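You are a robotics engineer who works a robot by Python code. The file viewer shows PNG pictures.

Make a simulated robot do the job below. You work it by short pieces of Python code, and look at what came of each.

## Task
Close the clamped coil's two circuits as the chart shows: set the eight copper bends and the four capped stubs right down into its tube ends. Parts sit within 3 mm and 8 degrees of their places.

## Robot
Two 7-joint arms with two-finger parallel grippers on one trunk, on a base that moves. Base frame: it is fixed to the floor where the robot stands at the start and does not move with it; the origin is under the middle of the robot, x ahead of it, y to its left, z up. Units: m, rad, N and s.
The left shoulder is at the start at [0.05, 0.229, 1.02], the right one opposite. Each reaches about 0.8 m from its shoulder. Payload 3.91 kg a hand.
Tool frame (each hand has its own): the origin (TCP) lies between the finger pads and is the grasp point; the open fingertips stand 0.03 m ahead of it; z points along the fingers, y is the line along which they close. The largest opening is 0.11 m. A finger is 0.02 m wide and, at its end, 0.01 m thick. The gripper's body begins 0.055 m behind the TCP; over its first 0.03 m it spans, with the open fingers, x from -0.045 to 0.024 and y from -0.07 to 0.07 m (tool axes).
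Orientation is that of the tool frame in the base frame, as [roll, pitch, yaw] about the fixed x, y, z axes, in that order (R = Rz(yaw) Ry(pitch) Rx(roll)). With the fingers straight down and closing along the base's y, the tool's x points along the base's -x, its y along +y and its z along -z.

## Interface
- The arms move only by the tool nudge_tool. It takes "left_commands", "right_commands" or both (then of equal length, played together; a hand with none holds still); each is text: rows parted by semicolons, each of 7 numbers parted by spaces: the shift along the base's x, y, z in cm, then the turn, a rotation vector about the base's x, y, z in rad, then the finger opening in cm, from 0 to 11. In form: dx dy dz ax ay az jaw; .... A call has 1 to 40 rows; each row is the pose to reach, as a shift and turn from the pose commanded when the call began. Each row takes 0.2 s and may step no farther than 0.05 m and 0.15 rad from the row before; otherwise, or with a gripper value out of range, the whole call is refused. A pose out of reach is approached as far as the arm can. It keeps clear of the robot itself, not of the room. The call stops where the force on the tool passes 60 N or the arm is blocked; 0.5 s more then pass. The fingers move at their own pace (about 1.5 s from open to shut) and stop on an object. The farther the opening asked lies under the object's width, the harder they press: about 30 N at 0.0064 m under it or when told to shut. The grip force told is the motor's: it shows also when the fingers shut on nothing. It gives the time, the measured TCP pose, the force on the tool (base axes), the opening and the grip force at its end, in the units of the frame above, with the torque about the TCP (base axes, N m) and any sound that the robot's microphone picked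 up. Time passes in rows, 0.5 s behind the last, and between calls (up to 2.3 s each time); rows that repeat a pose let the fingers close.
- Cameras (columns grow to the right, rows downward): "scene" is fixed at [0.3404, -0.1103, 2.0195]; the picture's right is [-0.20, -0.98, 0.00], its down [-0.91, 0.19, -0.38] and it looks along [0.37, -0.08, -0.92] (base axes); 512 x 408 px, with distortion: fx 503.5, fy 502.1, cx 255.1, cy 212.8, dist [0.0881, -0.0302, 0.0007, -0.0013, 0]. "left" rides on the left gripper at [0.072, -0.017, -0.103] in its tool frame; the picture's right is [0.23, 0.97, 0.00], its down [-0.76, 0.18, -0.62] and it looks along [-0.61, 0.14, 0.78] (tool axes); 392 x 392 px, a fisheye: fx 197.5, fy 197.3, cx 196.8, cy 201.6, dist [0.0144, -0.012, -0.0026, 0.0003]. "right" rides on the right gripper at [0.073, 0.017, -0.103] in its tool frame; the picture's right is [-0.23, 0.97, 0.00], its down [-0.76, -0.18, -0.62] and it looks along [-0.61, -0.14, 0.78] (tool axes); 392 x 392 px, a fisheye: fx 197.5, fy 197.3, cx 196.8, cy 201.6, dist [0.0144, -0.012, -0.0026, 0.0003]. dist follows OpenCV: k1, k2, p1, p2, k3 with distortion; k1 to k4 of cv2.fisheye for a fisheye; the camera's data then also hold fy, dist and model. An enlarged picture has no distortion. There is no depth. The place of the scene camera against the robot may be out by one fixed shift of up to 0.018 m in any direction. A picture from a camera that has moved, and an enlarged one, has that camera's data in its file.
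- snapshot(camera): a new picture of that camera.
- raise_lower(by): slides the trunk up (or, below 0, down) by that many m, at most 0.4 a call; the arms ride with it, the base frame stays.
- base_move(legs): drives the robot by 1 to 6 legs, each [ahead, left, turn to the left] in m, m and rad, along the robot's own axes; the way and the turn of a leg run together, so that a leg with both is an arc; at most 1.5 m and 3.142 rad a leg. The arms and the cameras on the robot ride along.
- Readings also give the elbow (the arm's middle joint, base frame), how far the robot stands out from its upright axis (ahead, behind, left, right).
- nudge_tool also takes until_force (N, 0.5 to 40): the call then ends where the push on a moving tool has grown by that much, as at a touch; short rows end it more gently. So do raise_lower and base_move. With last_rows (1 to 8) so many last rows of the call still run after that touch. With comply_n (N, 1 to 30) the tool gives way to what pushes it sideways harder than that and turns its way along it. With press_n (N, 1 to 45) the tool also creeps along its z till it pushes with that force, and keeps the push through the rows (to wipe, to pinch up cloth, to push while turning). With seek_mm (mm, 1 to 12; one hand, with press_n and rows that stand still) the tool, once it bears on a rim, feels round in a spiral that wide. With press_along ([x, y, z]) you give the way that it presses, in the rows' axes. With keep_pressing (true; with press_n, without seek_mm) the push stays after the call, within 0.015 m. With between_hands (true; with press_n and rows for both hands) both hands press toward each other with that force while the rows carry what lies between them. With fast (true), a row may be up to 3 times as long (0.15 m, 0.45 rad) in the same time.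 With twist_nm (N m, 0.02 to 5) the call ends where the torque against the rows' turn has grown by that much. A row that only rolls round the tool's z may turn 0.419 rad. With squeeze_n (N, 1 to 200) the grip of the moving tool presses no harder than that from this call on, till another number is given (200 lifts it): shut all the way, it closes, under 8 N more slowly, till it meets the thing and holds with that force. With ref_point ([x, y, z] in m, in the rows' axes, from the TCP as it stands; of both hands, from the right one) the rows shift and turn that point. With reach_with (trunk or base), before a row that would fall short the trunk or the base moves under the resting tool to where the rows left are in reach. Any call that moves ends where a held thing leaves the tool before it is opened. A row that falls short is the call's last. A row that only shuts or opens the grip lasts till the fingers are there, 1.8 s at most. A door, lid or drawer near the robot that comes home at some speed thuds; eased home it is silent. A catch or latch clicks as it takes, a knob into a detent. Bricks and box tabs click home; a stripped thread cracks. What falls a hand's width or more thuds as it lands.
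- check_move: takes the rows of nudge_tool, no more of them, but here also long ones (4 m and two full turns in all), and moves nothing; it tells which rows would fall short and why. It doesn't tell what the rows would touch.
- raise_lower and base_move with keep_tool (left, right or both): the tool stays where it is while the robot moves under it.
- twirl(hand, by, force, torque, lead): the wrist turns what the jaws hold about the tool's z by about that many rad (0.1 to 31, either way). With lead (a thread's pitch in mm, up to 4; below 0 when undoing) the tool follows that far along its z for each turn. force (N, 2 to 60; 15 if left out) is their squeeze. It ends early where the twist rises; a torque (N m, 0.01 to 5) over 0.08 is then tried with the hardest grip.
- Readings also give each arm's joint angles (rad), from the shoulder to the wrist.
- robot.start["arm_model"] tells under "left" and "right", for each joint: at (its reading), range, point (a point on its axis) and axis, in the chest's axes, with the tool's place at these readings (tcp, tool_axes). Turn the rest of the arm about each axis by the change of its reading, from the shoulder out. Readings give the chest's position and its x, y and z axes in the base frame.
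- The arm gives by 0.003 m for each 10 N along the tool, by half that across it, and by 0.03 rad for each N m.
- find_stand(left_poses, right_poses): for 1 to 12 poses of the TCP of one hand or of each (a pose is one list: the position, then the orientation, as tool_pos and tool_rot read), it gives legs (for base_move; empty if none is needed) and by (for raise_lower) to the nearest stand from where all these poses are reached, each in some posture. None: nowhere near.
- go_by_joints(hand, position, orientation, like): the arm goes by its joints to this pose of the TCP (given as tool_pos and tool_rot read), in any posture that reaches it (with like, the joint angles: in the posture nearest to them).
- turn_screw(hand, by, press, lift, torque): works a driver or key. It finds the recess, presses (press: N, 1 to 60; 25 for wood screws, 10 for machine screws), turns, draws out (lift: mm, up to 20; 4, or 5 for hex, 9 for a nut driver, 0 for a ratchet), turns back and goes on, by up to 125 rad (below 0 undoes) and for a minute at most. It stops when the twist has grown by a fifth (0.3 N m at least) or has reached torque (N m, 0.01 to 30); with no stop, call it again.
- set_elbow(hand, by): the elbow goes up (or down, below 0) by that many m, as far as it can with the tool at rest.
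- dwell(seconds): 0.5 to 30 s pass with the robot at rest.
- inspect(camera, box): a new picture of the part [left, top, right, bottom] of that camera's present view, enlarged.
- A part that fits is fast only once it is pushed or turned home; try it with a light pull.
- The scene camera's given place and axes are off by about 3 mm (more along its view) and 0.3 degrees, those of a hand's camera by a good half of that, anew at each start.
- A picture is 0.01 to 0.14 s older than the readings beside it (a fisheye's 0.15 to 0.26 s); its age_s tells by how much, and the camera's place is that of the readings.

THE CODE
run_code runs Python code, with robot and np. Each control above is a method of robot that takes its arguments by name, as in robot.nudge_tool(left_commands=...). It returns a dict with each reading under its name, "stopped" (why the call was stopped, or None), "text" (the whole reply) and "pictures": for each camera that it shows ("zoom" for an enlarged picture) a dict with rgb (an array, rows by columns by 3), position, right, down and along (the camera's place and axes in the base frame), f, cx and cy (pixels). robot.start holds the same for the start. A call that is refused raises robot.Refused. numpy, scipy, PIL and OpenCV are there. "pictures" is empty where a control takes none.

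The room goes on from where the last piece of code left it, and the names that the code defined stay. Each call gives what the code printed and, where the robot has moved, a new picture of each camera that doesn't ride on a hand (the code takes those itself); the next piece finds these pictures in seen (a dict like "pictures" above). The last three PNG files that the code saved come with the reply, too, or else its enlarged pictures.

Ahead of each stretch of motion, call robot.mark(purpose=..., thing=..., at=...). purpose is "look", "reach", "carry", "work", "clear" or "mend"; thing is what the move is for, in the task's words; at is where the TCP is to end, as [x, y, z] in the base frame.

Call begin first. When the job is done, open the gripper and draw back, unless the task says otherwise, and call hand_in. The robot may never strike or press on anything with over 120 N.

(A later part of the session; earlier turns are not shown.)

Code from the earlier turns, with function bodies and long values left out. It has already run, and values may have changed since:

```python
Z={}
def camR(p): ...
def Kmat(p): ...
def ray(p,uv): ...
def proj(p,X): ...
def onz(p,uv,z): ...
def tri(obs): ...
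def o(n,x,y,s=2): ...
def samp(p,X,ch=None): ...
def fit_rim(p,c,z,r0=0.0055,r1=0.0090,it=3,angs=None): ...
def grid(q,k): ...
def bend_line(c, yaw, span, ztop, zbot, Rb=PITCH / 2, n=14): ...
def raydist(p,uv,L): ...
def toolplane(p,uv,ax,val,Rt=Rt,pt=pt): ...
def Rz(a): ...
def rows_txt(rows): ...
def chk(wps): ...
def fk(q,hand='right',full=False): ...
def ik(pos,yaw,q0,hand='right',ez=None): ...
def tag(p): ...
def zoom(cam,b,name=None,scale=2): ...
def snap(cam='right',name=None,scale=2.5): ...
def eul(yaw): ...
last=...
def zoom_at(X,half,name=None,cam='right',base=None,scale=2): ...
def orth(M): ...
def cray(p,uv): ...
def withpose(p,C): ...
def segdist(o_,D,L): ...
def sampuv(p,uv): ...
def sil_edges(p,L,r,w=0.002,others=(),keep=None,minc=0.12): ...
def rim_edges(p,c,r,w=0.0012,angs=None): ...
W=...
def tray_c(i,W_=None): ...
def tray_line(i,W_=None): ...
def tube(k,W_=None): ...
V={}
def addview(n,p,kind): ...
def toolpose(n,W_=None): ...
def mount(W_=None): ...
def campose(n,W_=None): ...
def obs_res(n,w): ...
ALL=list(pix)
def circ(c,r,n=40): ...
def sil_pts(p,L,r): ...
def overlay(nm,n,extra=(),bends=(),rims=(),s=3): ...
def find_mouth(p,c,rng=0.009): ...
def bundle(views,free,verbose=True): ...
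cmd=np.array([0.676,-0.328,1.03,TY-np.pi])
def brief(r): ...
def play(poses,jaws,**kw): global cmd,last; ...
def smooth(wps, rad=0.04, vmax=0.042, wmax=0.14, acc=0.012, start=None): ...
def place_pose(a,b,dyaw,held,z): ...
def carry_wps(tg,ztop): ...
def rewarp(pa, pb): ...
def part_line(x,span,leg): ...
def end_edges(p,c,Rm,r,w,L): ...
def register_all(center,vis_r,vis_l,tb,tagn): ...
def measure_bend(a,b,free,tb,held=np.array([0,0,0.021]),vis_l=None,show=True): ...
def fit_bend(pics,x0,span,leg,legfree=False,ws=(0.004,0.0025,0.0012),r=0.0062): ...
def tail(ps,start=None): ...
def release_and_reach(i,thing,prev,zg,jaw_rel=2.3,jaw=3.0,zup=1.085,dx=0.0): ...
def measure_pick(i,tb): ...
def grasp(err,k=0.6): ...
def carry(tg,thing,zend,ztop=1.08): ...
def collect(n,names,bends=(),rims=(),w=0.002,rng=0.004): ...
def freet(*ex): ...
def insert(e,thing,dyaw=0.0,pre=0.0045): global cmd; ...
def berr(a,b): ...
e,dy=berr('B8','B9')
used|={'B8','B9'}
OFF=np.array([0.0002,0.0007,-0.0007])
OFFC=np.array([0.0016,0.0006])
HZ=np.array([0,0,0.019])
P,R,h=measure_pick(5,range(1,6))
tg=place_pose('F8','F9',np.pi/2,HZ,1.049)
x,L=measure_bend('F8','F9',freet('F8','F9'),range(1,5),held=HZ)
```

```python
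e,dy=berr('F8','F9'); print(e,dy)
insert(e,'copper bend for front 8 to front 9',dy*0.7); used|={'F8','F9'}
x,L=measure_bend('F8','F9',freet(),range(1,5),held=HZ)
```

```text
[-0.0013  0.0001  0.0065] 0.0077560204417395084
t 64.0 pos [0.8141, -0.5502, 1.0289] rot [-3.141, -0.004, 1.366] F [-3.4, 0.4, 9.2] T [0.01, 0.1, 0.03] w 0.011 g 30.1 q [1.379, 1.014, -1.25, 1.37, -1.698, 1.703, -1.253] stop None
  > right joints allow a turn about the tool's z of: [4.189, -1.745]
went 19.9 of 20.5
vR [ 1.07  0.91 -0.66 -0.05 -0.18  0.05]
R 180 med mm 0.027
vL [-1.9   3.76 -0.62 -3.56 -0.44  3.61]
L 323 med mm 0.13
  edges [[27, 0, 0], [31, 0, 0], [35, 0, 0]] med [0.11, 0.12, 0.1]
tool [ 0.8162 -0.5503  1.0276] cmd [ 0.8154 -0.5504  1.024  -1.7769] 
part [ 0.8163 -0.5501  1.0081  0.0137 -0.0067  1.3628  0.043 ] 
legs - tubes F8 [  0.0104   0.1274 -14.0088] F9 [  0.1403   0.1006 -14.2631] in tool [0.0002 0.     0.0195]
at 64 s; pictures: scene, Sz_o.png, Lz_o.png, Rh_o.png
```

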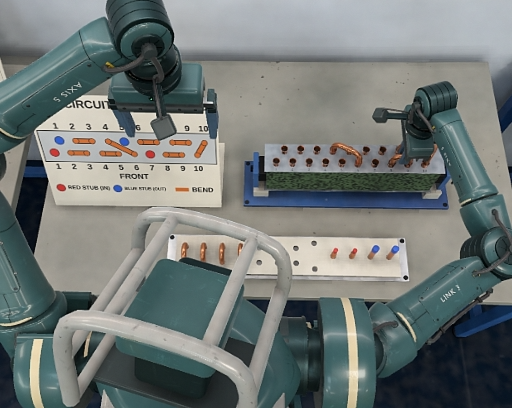

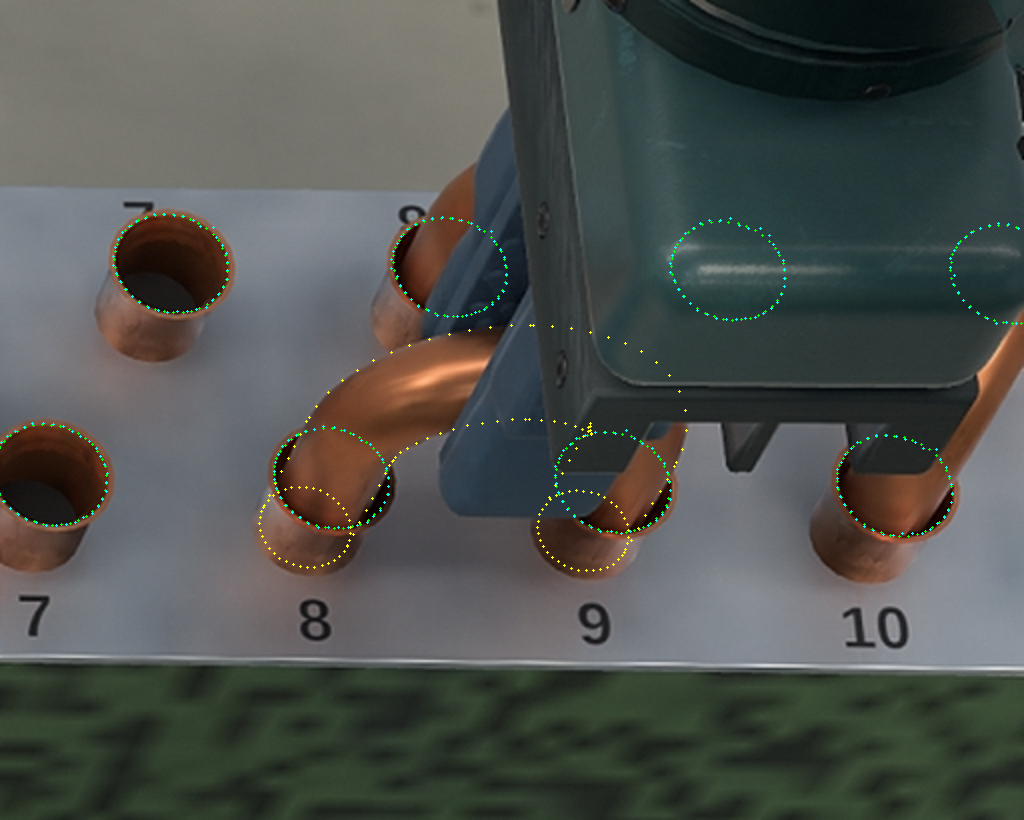

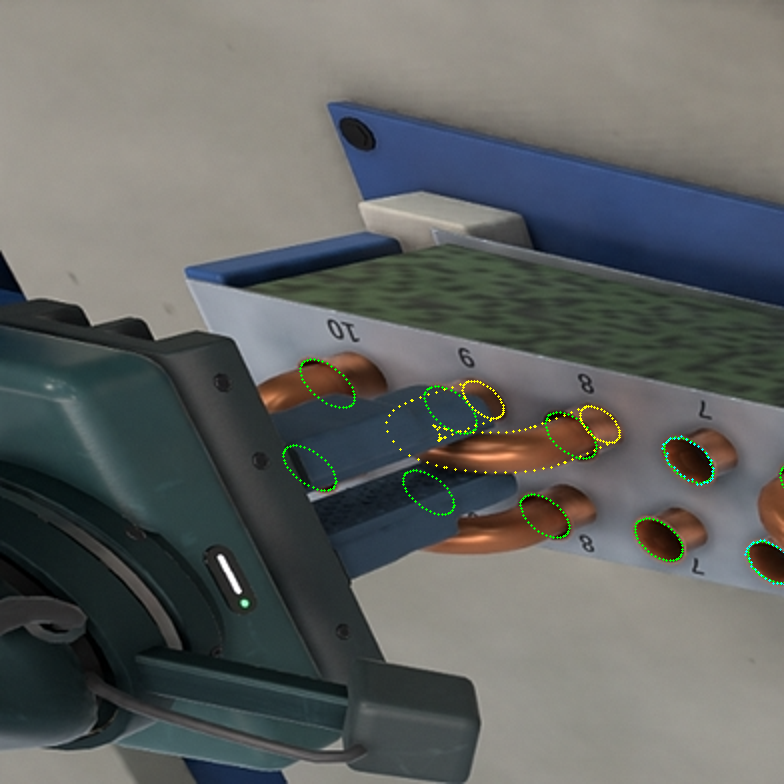

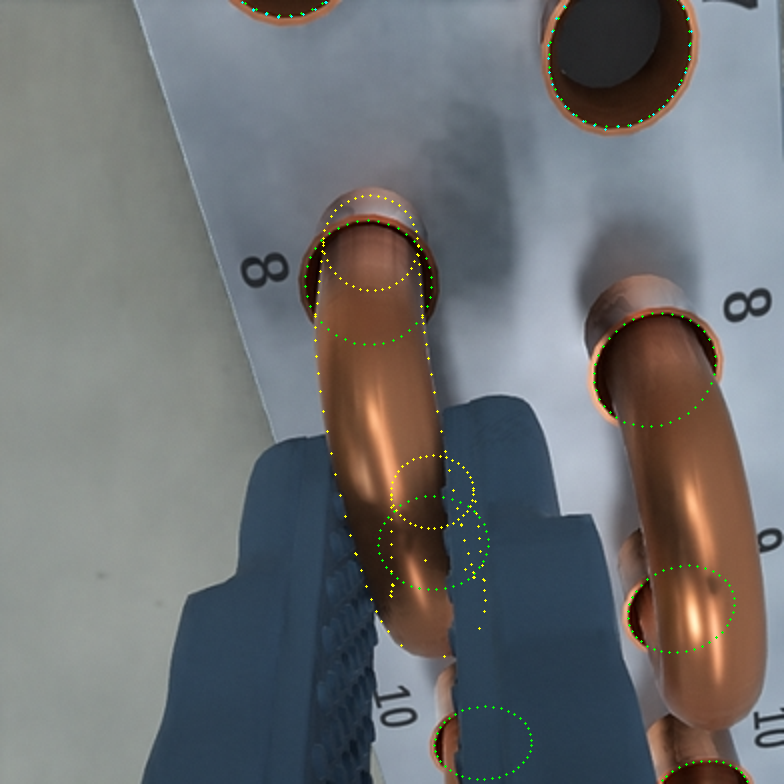

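```python
release_and_reach(4,'copper bend for back 6 to back 7','copper bend for front 8 to front 9',0.020,jaw_rel=2.0)
P,R,h=measure_pick(4,range(1,5))
assert np.abs(h-[0,0,0.02]).max()<0.0035
grasp(tray_c(4)+[0,0,0.020]-P)
OFFC=np.array([0.0012,0.0006])
tg=place_pose('B6','B7',np.pi/2,HZ,1.049); tg[:2]-=OFFC
carry(tg,'copper bend for back 6 to back 7',1.028,ztop=1.097)
x,L=measure_bend('B6','B7',freet('B6','B7'),range(1,4),held=HZ)
```

```text
t 65.8 pos [0.8146, -0.5504, 1.025] rot [-3.139, -0.004, 1.366] F [-0.6, 0.7, 0.5] T [-0.02, 0.0, 0.0] w 0.0205 g 0.1 q [1.372, 1.016, -1.251, 1.375, -1.7, 1.698, -1.251] stop None
  > right joints allow a turn about the tool's z of: [4.189, -1.745]
20 every row is in reach
t 70.0 pos [0.7138, -0.1531, 0.8856] rot [3.139, 0.0, -0.211] F [0.7, 0.4, 0.0] T [-0.02, -0.01, -0.03] w 0.0301 g 0.1 q [1.091, 0.421, -1.532, 1.997, -2.035, 1.609, 1.553] stop None
  > right joints allow a turn about the tool's z of: [1.745, -4.712]
vR [ 1.61 -0.2   0.75  0.19 -0.3  -2.23]
R 92 med mm 0.089
tool [ 0.7152 -0.1535  0.886 ] [ 3.1383  0.0009 -0.2161] tool-cmd [ 2.1482 -0.664   0.2668] bend in tool [-2.1773 -0.9839 20.9655]
t 71.1 pos [0.7128, -0.1525, 0.8857] rot [3.139, 0.0, -0.211] F [0.0, 0.5, -0.3] T [-0.01, -0.03, 0.01] w 0.0113 g 30.2 q [1.089, 0.417, -1.532, 1.998, -2.037, 1.609, 1.557] stop None
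  > right_mean force: [-0.13, -0.01, 0.11]
  > right joints allow a turn about the tool's z of: [1.745, -4.712]
22 every row is in reach
t 75.8 pos [0.8585, -0.5001, 1.0481] rot [3.136, 0.006, 1.36] F [-0.8, -0.1, 0.7] T [-0.03, 0.0, -0.01] w 0.0113 g 30.2 q [1.491, 0.855, -1.344, 1.3, -1.672, 1.717, -1.148] stop None
  > right joints allow a turn about the tool's z of: [4.189, -1.745]
vR [ 1.53 -0.81 -0.87 -0.24 -0.53  0.72]
R 248 med mm 0.046
vL [-2.06  2.17 -0.64 -2.24 -1.28  2.58]
L 451 med mm 0.125
  edges [[47, 2, 1], [46, 0, 0], [42, 0, 7]] med [0.08, 0.12, 0.15]
tool [ 0.86   -0.5     1.0481] cmd [ 0.8587 -0.5014  1.049  -1.7824] 
part [ 0.8601 -0.5001  1.0288  0.0058 -0.0027  1.3611  0.043 ] 
legs - tubes B6 [-0.1265  0.9264  6.6308] B7 [-0.0575  0.9118  6.5274] in tool [-0.     -0.      0.0193]
at 76 s; pictures: scene, Sz_o.png, Lz_o.png, Rh_o.png
```

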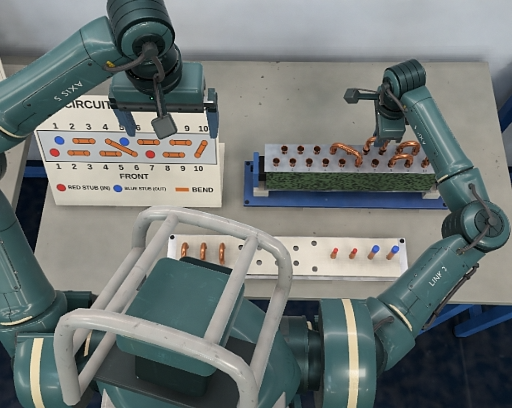

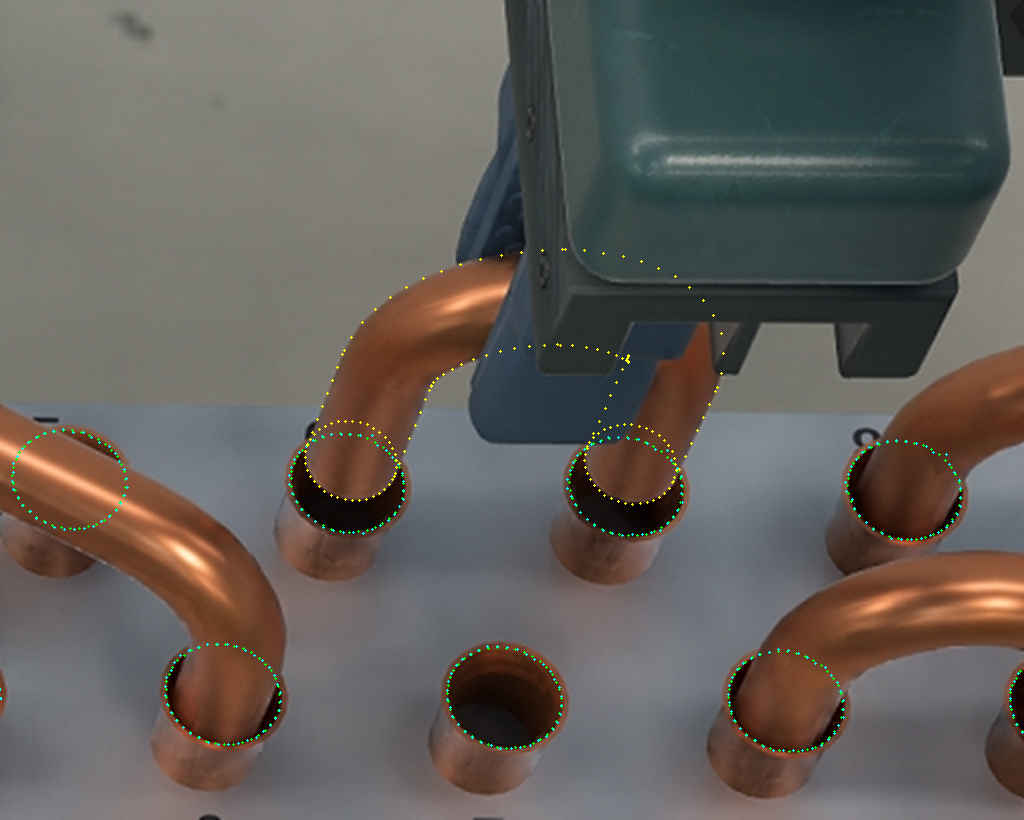

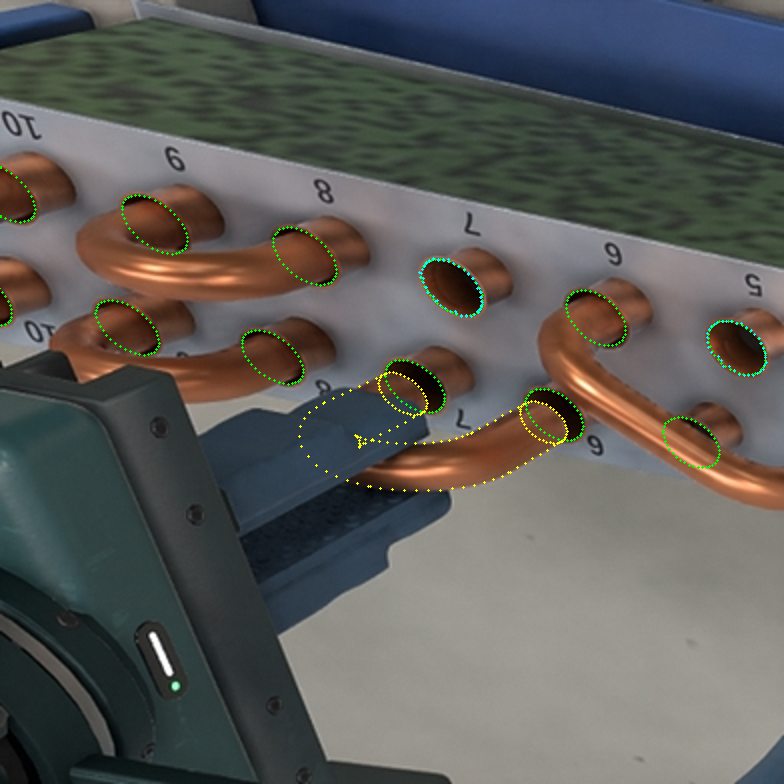

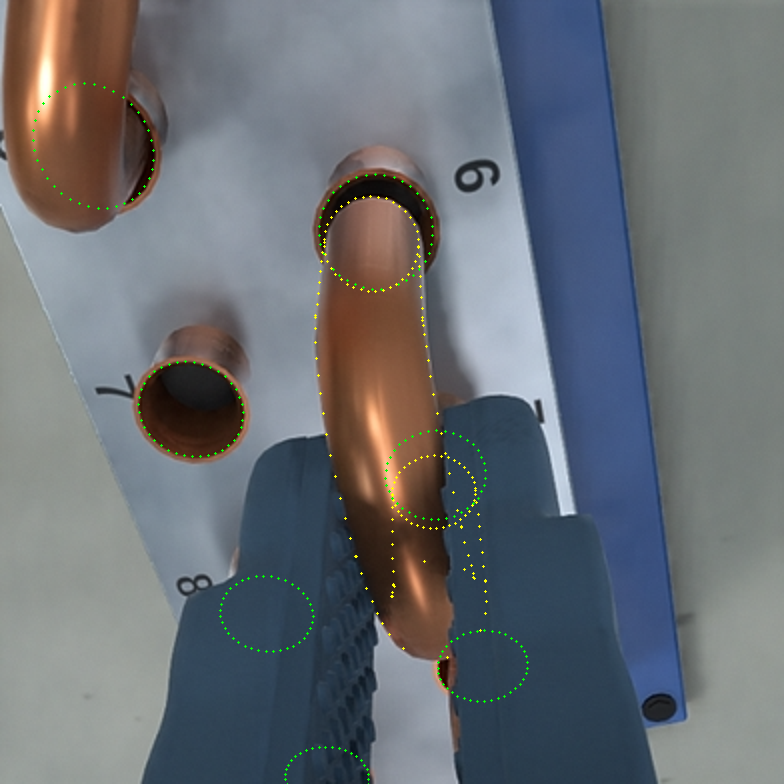

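```python
e,dy=berr('B6','B7'); print(e,dy)
insert(e,'copper bend for back 6 to back 7',dy*0.7); used|={'B6','B7'}
x,L=measure_bend('B6','B7',freet(),range(1,4),held=HZ)
# finger thickness as seen
P,R=toolpose('R'); p=withpose(Z['Rh'],campose('R'))
for q in [(445,409),(520,400),(545,440),(556,515),(590,516),(248,490),(240,575),(190,595)]: print(q,toolplane(p,o('Rh',*q)[1],0,0.009,R,P)*1000)
```

```text
[-0.      0.0009  0.0066] -0.0018581636720202965
t 77.8 pos [0.8595, -0.5024, 1.0279] rot [3.137, 0.001, 1.359] F [-0.6, 0.5, 6.2] T [0.0, 0.05, -0.02] w 0.0113 g 30.1 q [1.452, 0.859, -1.349, 1.295, -1.682, 1.674, -1.155] stop None
  > right joints allow a turn about the tool's z of: [4.189, -1.745]
went 20.2 of 20.6
vR [ 0.99  1.54 -2.15  1.25 -0.72  0.77]
R 320 med mm 0.039
vL [-2.73  2.28 -1.61 -1.73 -3.06  2.71]
L 414 med mm 0.125
  edges [[29, 0, 0], [31, 0, 0], [35, 0, 0]] med [0.11, 0.11, 0.14]
tool [ 0.8599 -0.5013  1.0272] cmd [ 0.8588 -0.5023  1.0239 -1.7837] 
part [ 0.86   -0.5018  1.0079  0.0068 -0.0224  1.3533  0.043 ] 
legs - tubes B6 [  0.0808   0.0449 -13.849 ] B7 [ -0.1406   0.1029 -14.7014] in tool [-0.0005  0.      0.0193]
(445, 409) [ 9.      6.4371 31.9224]
(520, 400) [ 9.     15.1539 30.175 ]
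(545, 440) [ 9.     17.1219 19.5962]
(556, 515) [ 9.     16.8635  4.0841]
(590, 516) [ 9.     20.0517  2.6843]
(248, 490) [  9.     -16.5446  22.2571]
(240, 575) [  9.     -15.5942   4.5898]
(190, 595) [  9.     -20.6918   2.6764]
at 78 s; pictures: scene, Sz_o.png, Lz_o.png, Rh_o.png
```

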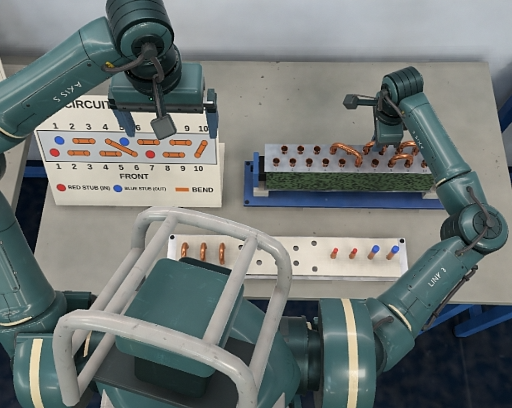

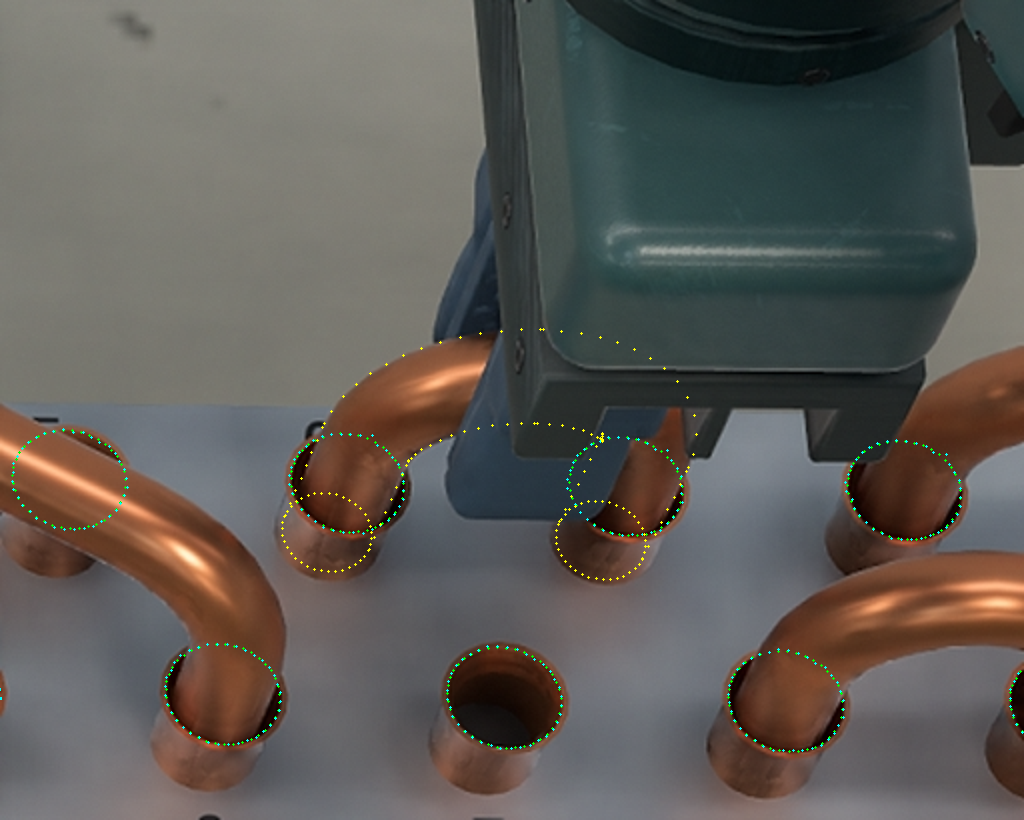

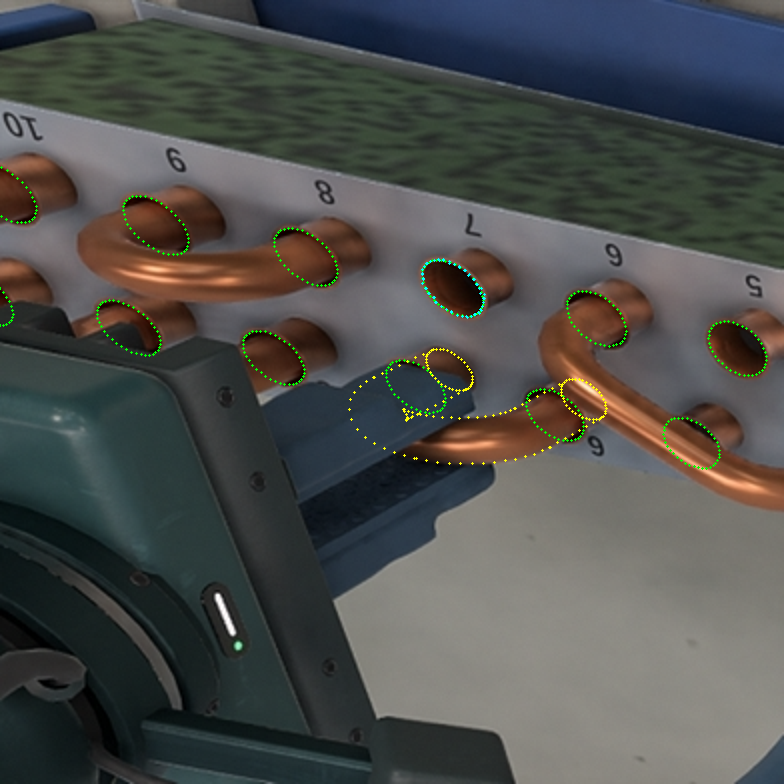

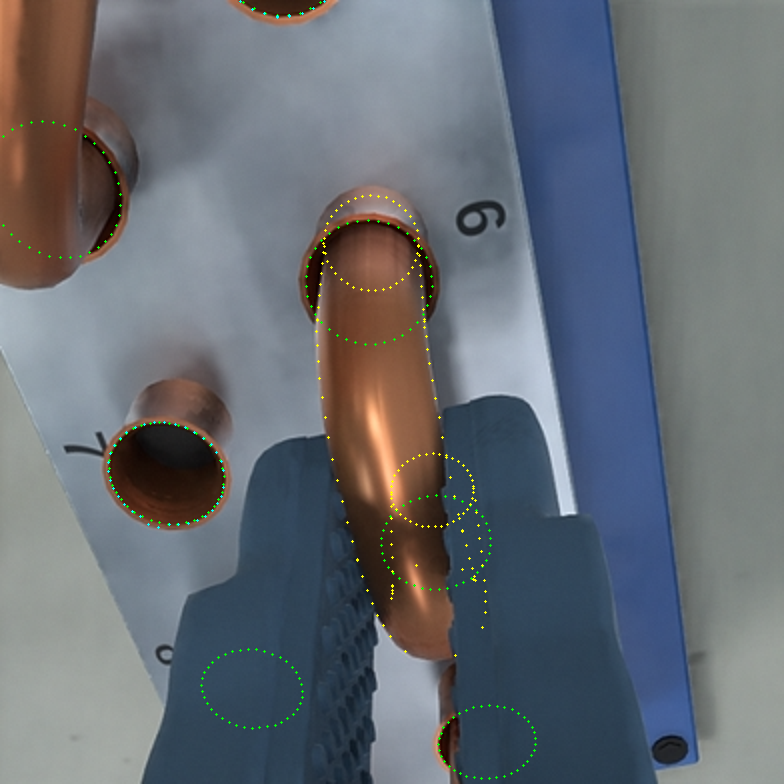

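```python
release_and_reach(3,'copper bend for front 4 to front 5','copper bend for back 6 to back 7',0.019,jaw_rel=2.0,zup=1.09,dx=0.003)
P,R,h=measure_pick(3,range(1,4))
H3=np.array([-0.004,0,0.019])
assert np.abs(h-H3).max()<0.0035
grasp(R@(h-H3))
tg=place_pose('F4','F5',np.pi/2,H3,1.049); tg[:2]-=OFFC
carry(tg,'copper bend for front 4 to front 5',1.028,ztop=1.085)
x,L=measure_bend('F4','F5',freet('F4','F5'),range(1,3),held=H3)
```

```text
t 79.6 pos [0.8586, -0.5013, 1.0262] rot [-3.141, 0.002, 1.357] F [1.2, 0.2, -0.2] T [0.02, -0.01, 0.03] w 0.0202 g 0.0 q [1.45, 0.859, -1.351, 1.295, -1.684, 1.672, -1.155] stop None
  > right joints allow a turn about the tool's z of: [4.189, -1.745]
21 every row is in reach
t 84.1 pos [0.7255, -0.1111, 0.8849] rot [3.139, 0.0, -0.21] F [-0.2, 0.2, 0.1] T [0.0, -0.03, 0.01] w 0.03 g 0.1 q [1.176, 0.272, -1.618, 1.885, -1.979, 1.548, 1.616] stop None
  > right joints allow a turn about the tool's z of: [1.745, -4.712]
vR [-1.86  2.13 -0.91 -0.11  0.42  0.46]
R 193 med mm 0.095
tool [ 0.7254 -0.1087  0.8841] [ 3.1381 -0.0012 -0.2105] tool-cmd [-0.1256  0.7963 -0.5817] bend in tool [-2.6846 -0.0507 19.115 ]
t 85.5 pos [0.7265, -0.1097, 0.8849] rot [3.141, 0.0, -0.217] F [0.0, -0.6, 1.0] T [-0.03, -0.01, 0.02] w 0.0109 g 30.8 q [1.175, 0.271, -1.616, 1.881, -1.979, 1.548, 1.621] stop None
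  > right_mean force: [-0.27, -0.08, -0.08]
  > right joints allow a turn about the tool's z of: [1.745, -4.712]
21 every row is in reach
t 89.9 pos [0.8479, -0.3986, 1.0479] rot [3.14, 0.003, 1.359] F [-0.6, -0.7, -0.2] T [-0.03, -0.01, 0.0] w 0.0109 g 30.1 q [1.496, 0.787, -1.37, 1.548, -1.63, 1.719, -0.829] stop None
  > right joints allow a turn about the tool's z of: [3.84, -2.094]
vR [ 0.28  0.66  1.78  0.57 -0.32 -0.3 ]
R 216 med mm 0.034
vL [-1.16  4.36 -0.93 -4.58 -0.44 -0.45]
L 289 med mm 0.151
  edges [[48, 0, 0], [39, 2, 1], [47, 0, 6]] med [0.25, 0.17, 0.08]
tool [ 0.8483 -0.3977  1.0505] cmd [ 0.8473 -0.3975  1.049  -1.7824] 
part [ 0.8472 -0.4018  1.031   0.0105 -0.0071  1.3536  0.043 ] 
legs - tubes F4 [-0.7465 -0.6653  8.9795] F5 [-0.9579 -0.6183  8.7078] in tool [-0.0042 -0.0002  0.0195]
at 90 s; pictures: scene, Sz_o.png, Lz_o.png, Rh_o.png
```

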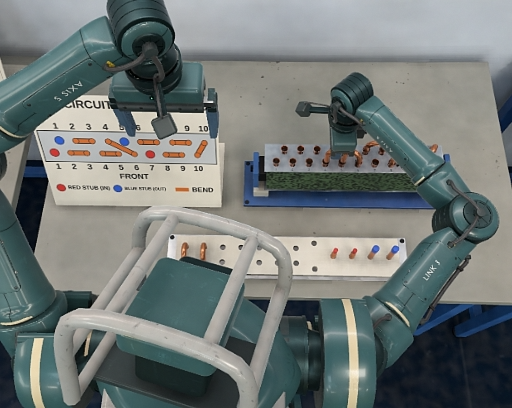

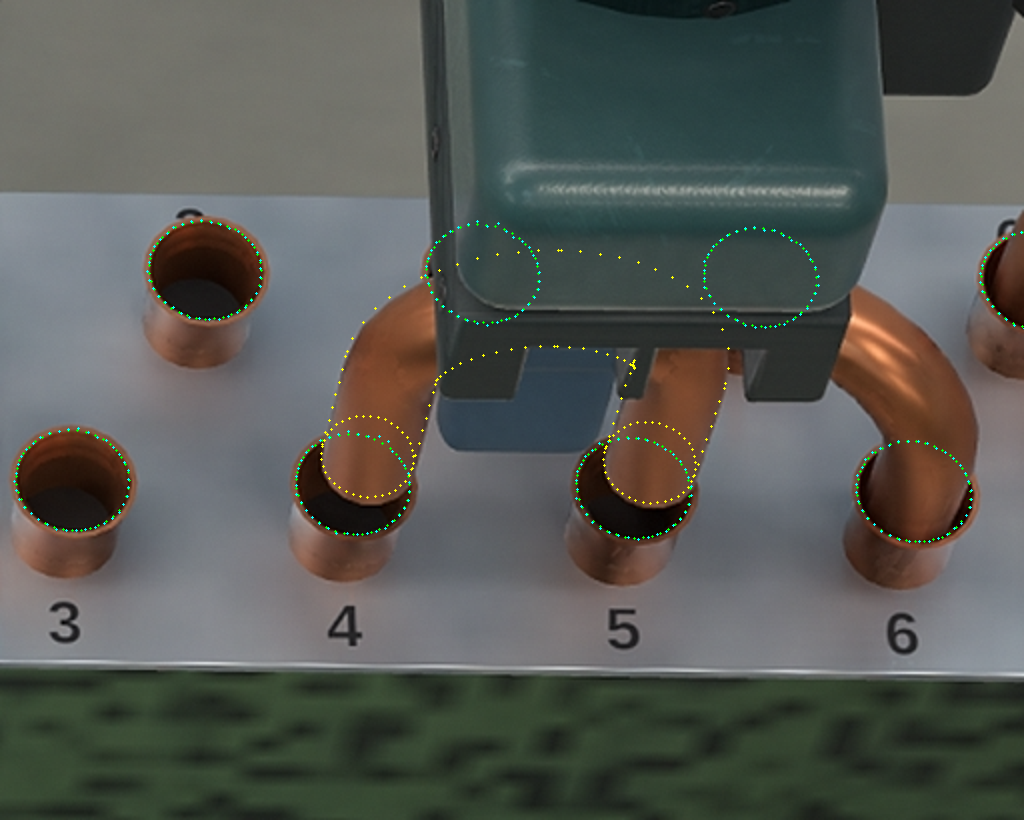

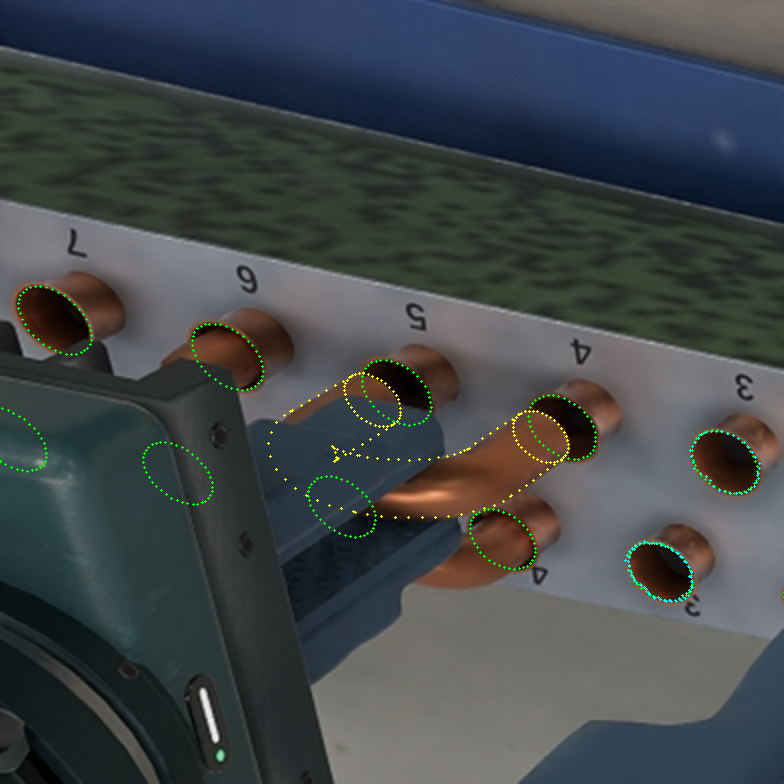

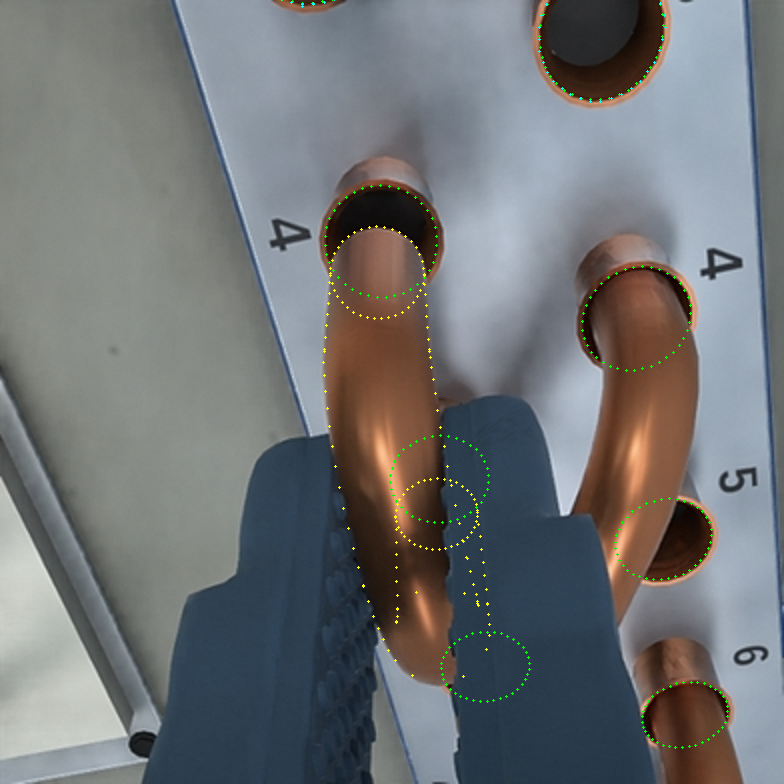

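```python
e,dy=berr('F4','F5'); P,R=toolpose('R'); e[2]-=P[2]-(cmd[2]-0.0008); print(e,dy)
insert(e,'copper bend for front 4 to front 5',dy*0.7); used|={'F4','F5'}
x,L=measure_bend('F4','F5',freet(),range(1,3),held=H3)
```

```text
[-0.0007 -0.0008  0.0066] 0.005646680599940446
t 91.8 pos [0.848, -0.3978, 1.0284] rot [3.137, 0.002, 1.364] F [-1.2, -1.2, 7.1] T [-0.06, 0.01, -0.03] w 0.0109 g 30.1 q [1.459, 0.789, -1.382, 1.552, -1.656, 1.677, -0.834] stop None
  > right joints allow a turn about the tool's z of: [3.84, -2.094]
went 19.5 of 20.6
vR [ 0.53  0.16 -2.   -0.02  0.09 -0.43]
R 248 med mm 0.044
vL [-1.79  0.8  -0.8  -0.47 -0.17  4.39]
L 280 med mm 0.106
  edges [[26, 0, 0], [26, 0, 0], [32, 0, 0]] med [0.15, 0.17, 0.1]
tool [ 0.8489 -0.3968  1.0269] cmd [ 0.8481 -0.3967  1.0239 -1.7784] 
part [ 0.848  -0.4006  1.008   0.0012 -0.0099  1.36    0.043 ] 
legs - tubes F4 [  0.3439   0.621  -13.983 ] F5 [  0.3734   0.6166 -14.3617] in tool [-0.0039 -0.0002  0.0189]
at 92 s; pictures: scene, Sz_o.png, Lz_o.png, Rh_o.png
```

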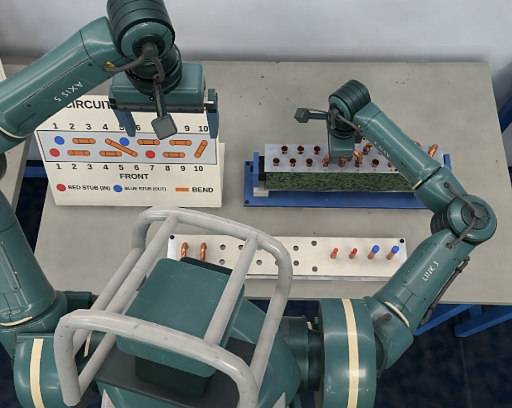

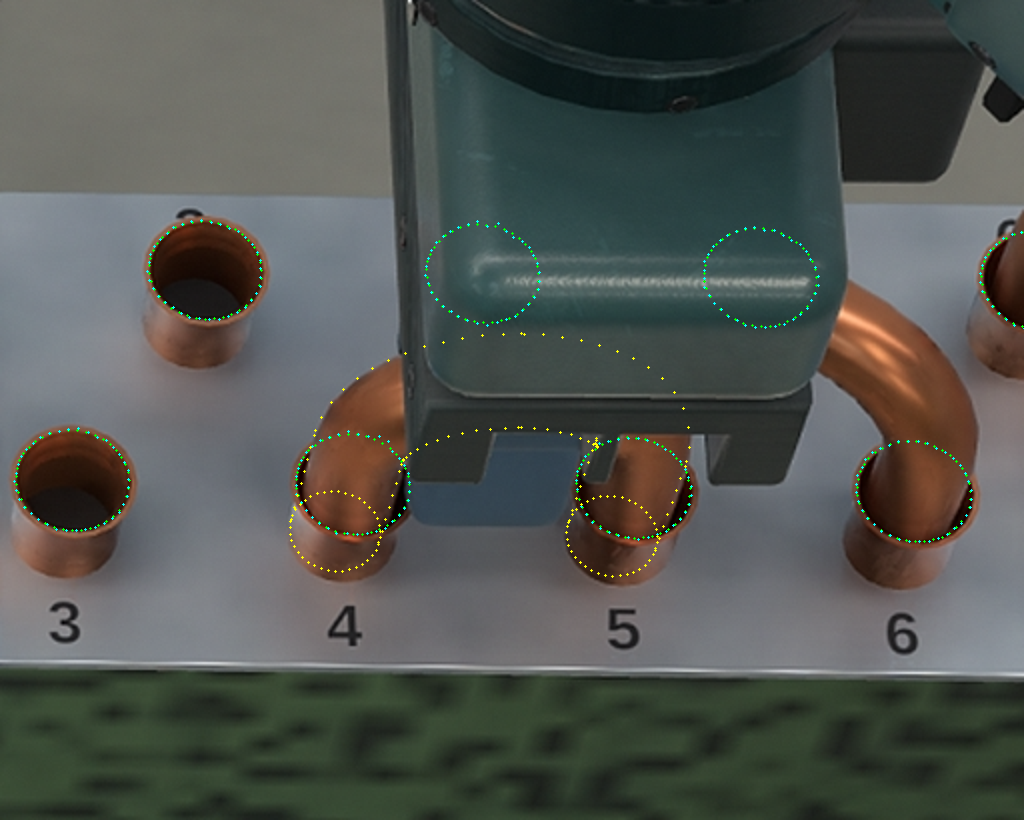

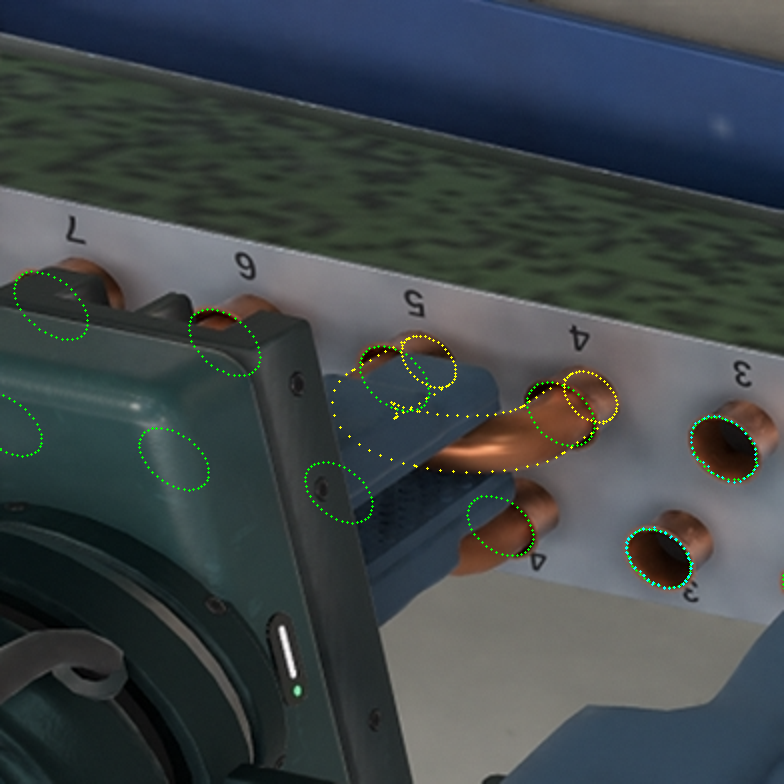

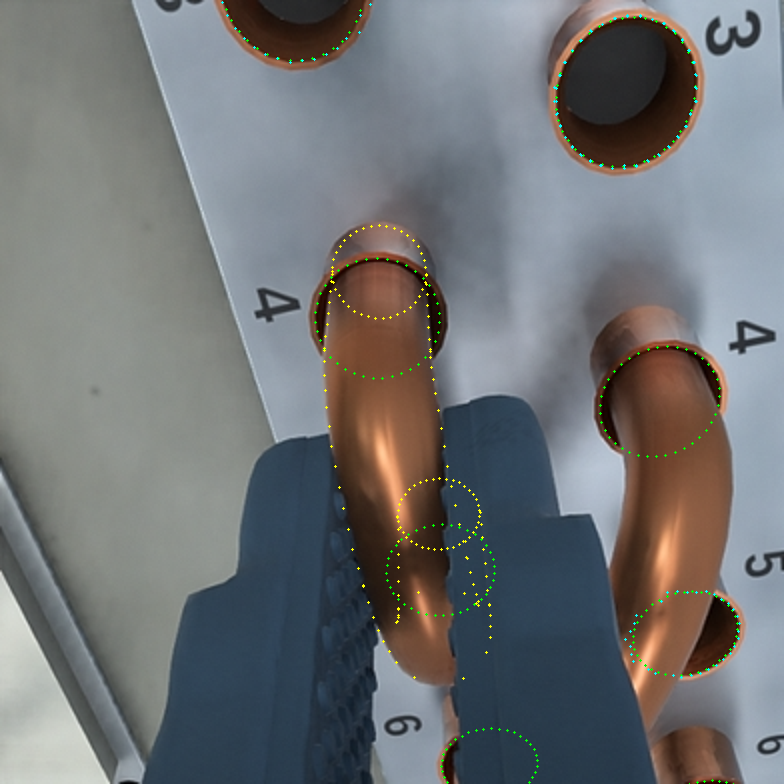

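```python
release_and_reach(2,'copper bend for back 2 to back 3','copper bend for front 4 to front 5',0.0195,jaw_rel=1.65,zup=1.088)
P,R,h=measure_pick(2,range(1,3))
assert np.abs(h-HZ).max()<0.0035
grasp(R@(h-HZ))
tg=place_pose('B2','B3',np.pi/2,HZ,1.049); tg[:2]-=OFFC
carry(tg,'copper bend for back 2 to back 3',1.028,ztop=1.08)
x,L=measure_bend('B2','B3',freet('B2','B3'),range(1,2),held=HZ)
```

```text
t 93.2 pos [0.8484, -0.3962, 1.0265] rot [3.141, 0.003, 1.363] F [-0.4, 0.4, 0.1] T [-0.03, 0.02, -0.03] w 0.0161 g 0.1 q [1.456, 0.787, -1.384, 1.552, -1.656, 1.676, -0.831] stop None
  > right joints allow a turn about the tool's z of: [3.84, -2.094]
20 every row is in reach
t 97.5 pos [0.7324, -0.0658, 0.8851] rot [3.14, -0.002, -0.216] F [-0.5, -0.2, 0.4] T [0.01, 0.02, -0.01] w 0.0301 g 0.1 q [1.218, 0.12, -1.662, 1.77, -1.943, 1.515, 1.672] stop None
  > right joints allow a turn about the tool's z of: [1.745, -4.712]
vR [-1.67 -0.17 -1.41 -0.23  0.3   0.68]
R 112 med mm 0.093
tool [ 0.7315 -0.0643  0.8848] [ 3.1385 -0.0037 -0.2151] tool-cmd [-0.6643  0.5941 -0.4545] bend in tool [ 0.7482 -0.3493 19.7474]
t 98.9 pos [0.7318, -0.0648, 0.8858] rot [3.14, -0.002, -0.216] F [0.5, 0.1, 0.2] T [-0.01, 0.0, -0.02] w 0.0112 g 30.0 q [1.218, 0.12, -1.663, 1.77, -1.944, 1.513, 1.672] stop None
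  > right_mean force: [-0.2, 0.01, -0.2]
  > right joints allow a turn about the tool's z of: [1.745, -4.712]
21 every row is in reach
t 103.3 pos [0.8917, -0.3527, 1.049] rot [-3.139, -0.001, 1.355] F [0.2, -0.1, -1.0] T [-0.01, -0.03, -0.01] w 0.0112 g 30.0 q [1.515, 0.586, -1.384, 1.363, -1.648, 1.717, -0.808] stop None
  > right joints allow a turn about the tool's z of: [3.84, -2.094]
vR [ 0.67  1.14  0.09  0.59 -0.18  0.56]
R 216 med mm 0.036
vL [-0.74  3.23 -0.22 -1.05 -0.27  2.27]
L 230 med mm 0.119
  edges [[45, 4, 2], [33, 2, 1], [44, 1, 5]] med [0.19, 0.27, 0.11]
tool [ 0.8927 -0.3513  1.0487] cmd [ 0.8907 -0.3525  1.049  -1.7824] 
part [ 0.8925 -0.3517  1.0296  0.0212 -0.0031  1.3595  0.043 ] 
legs - tubes B2 [-0.34    0.4411  7.487 ] B3 [-0.33    0.4392  7.3686] in tool [-0.0005 -0.      0.0191]
at 103 s; pictures: scene, Sz_o.png, Lz_o.png, Rh_o.png
```

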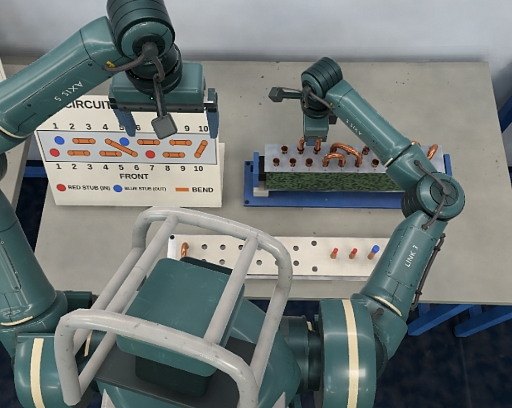

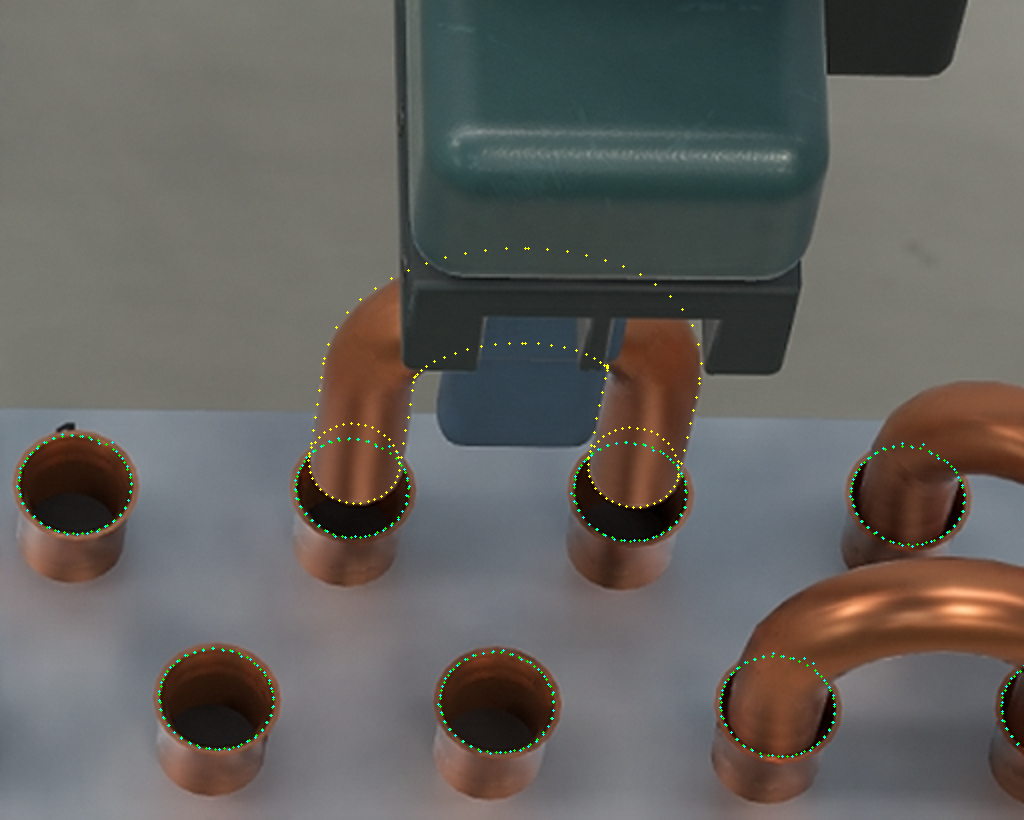

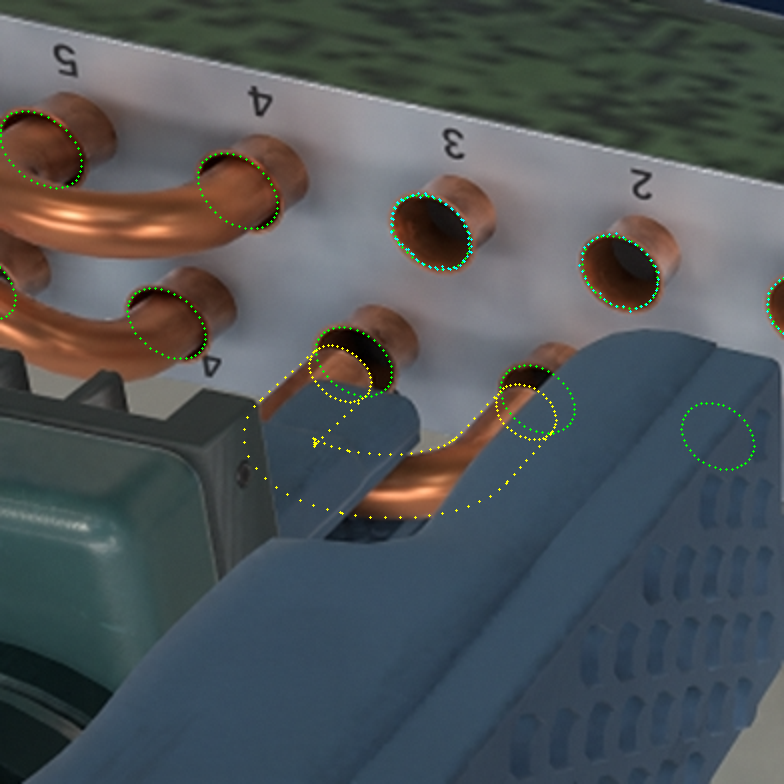

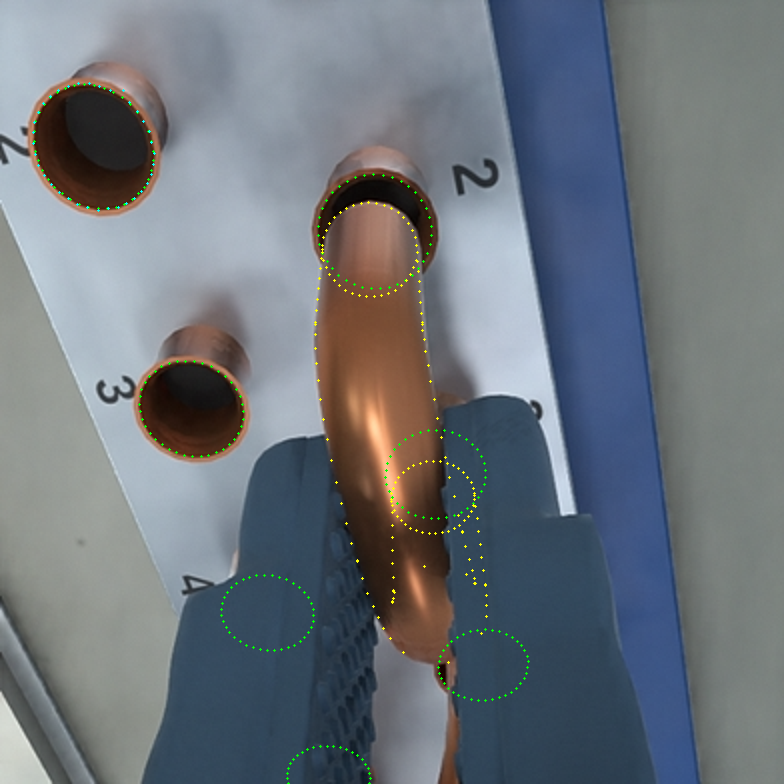

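```python
e,dy=berr('B2','B3'); P,R=toolpose('R'); e[2]-=P[2]-(cmd[2]-0.0008); print(e,dy)
insert(e,'copper bend for back 2 to back 3',dy*0.7); used|={'B2','B3'}
x,L=measure_bend('B2','B3',freet(),range(1,2),held=HZ)
```

```text
[-0.0001  0.0003  0.0069] -0.0002978855128876745
t 105.3 pos [0.8909, -0.3527, 1.0281] rot [3.14, -0.002, 1.355] F [-0.6, 0.5, 7.2] T [0.09, 0.0, 0.02] w 0.0112 g 29.7 q [1.478, 0.593, -1.395, 1.372, -1.67, 1.676, -0.81] stop None
  > right joints allow a turn about the tool's z of: [3.84, -2.094]
went 20.9 of 20.9
vR [ 0.14  0.79 -1.48  0.5  -0.26 -0.18]
R 285 med mm 0.032
vL [-0.95  3.06 -1.66 -0.8   0.65  0.45]
L 195 med mm 0.114
  edges [[18, 0, 0], [19, 0, 0], [35, 0, 0]] med [0.13, 0.09, 0.14]
tool [ 0.8918 -0.3521  1.0266] cmd [ 0.8908 -0.3528  1.0236 -1.7826] 
part [ 0.8919 -0.3521  1.008   0.0028  0.0063  1.3614  0.043 ] 
legs - tubes B2 [ -0.2432  -0.4957 -14.3547] B3 [ -0.1627  -0.5121 -14.1164] in tool [-0.0001  0.0001  0.0186]
at 105 s; pictures: scene, Sz_o.png, Lz_o.png, Rh_o.png
```

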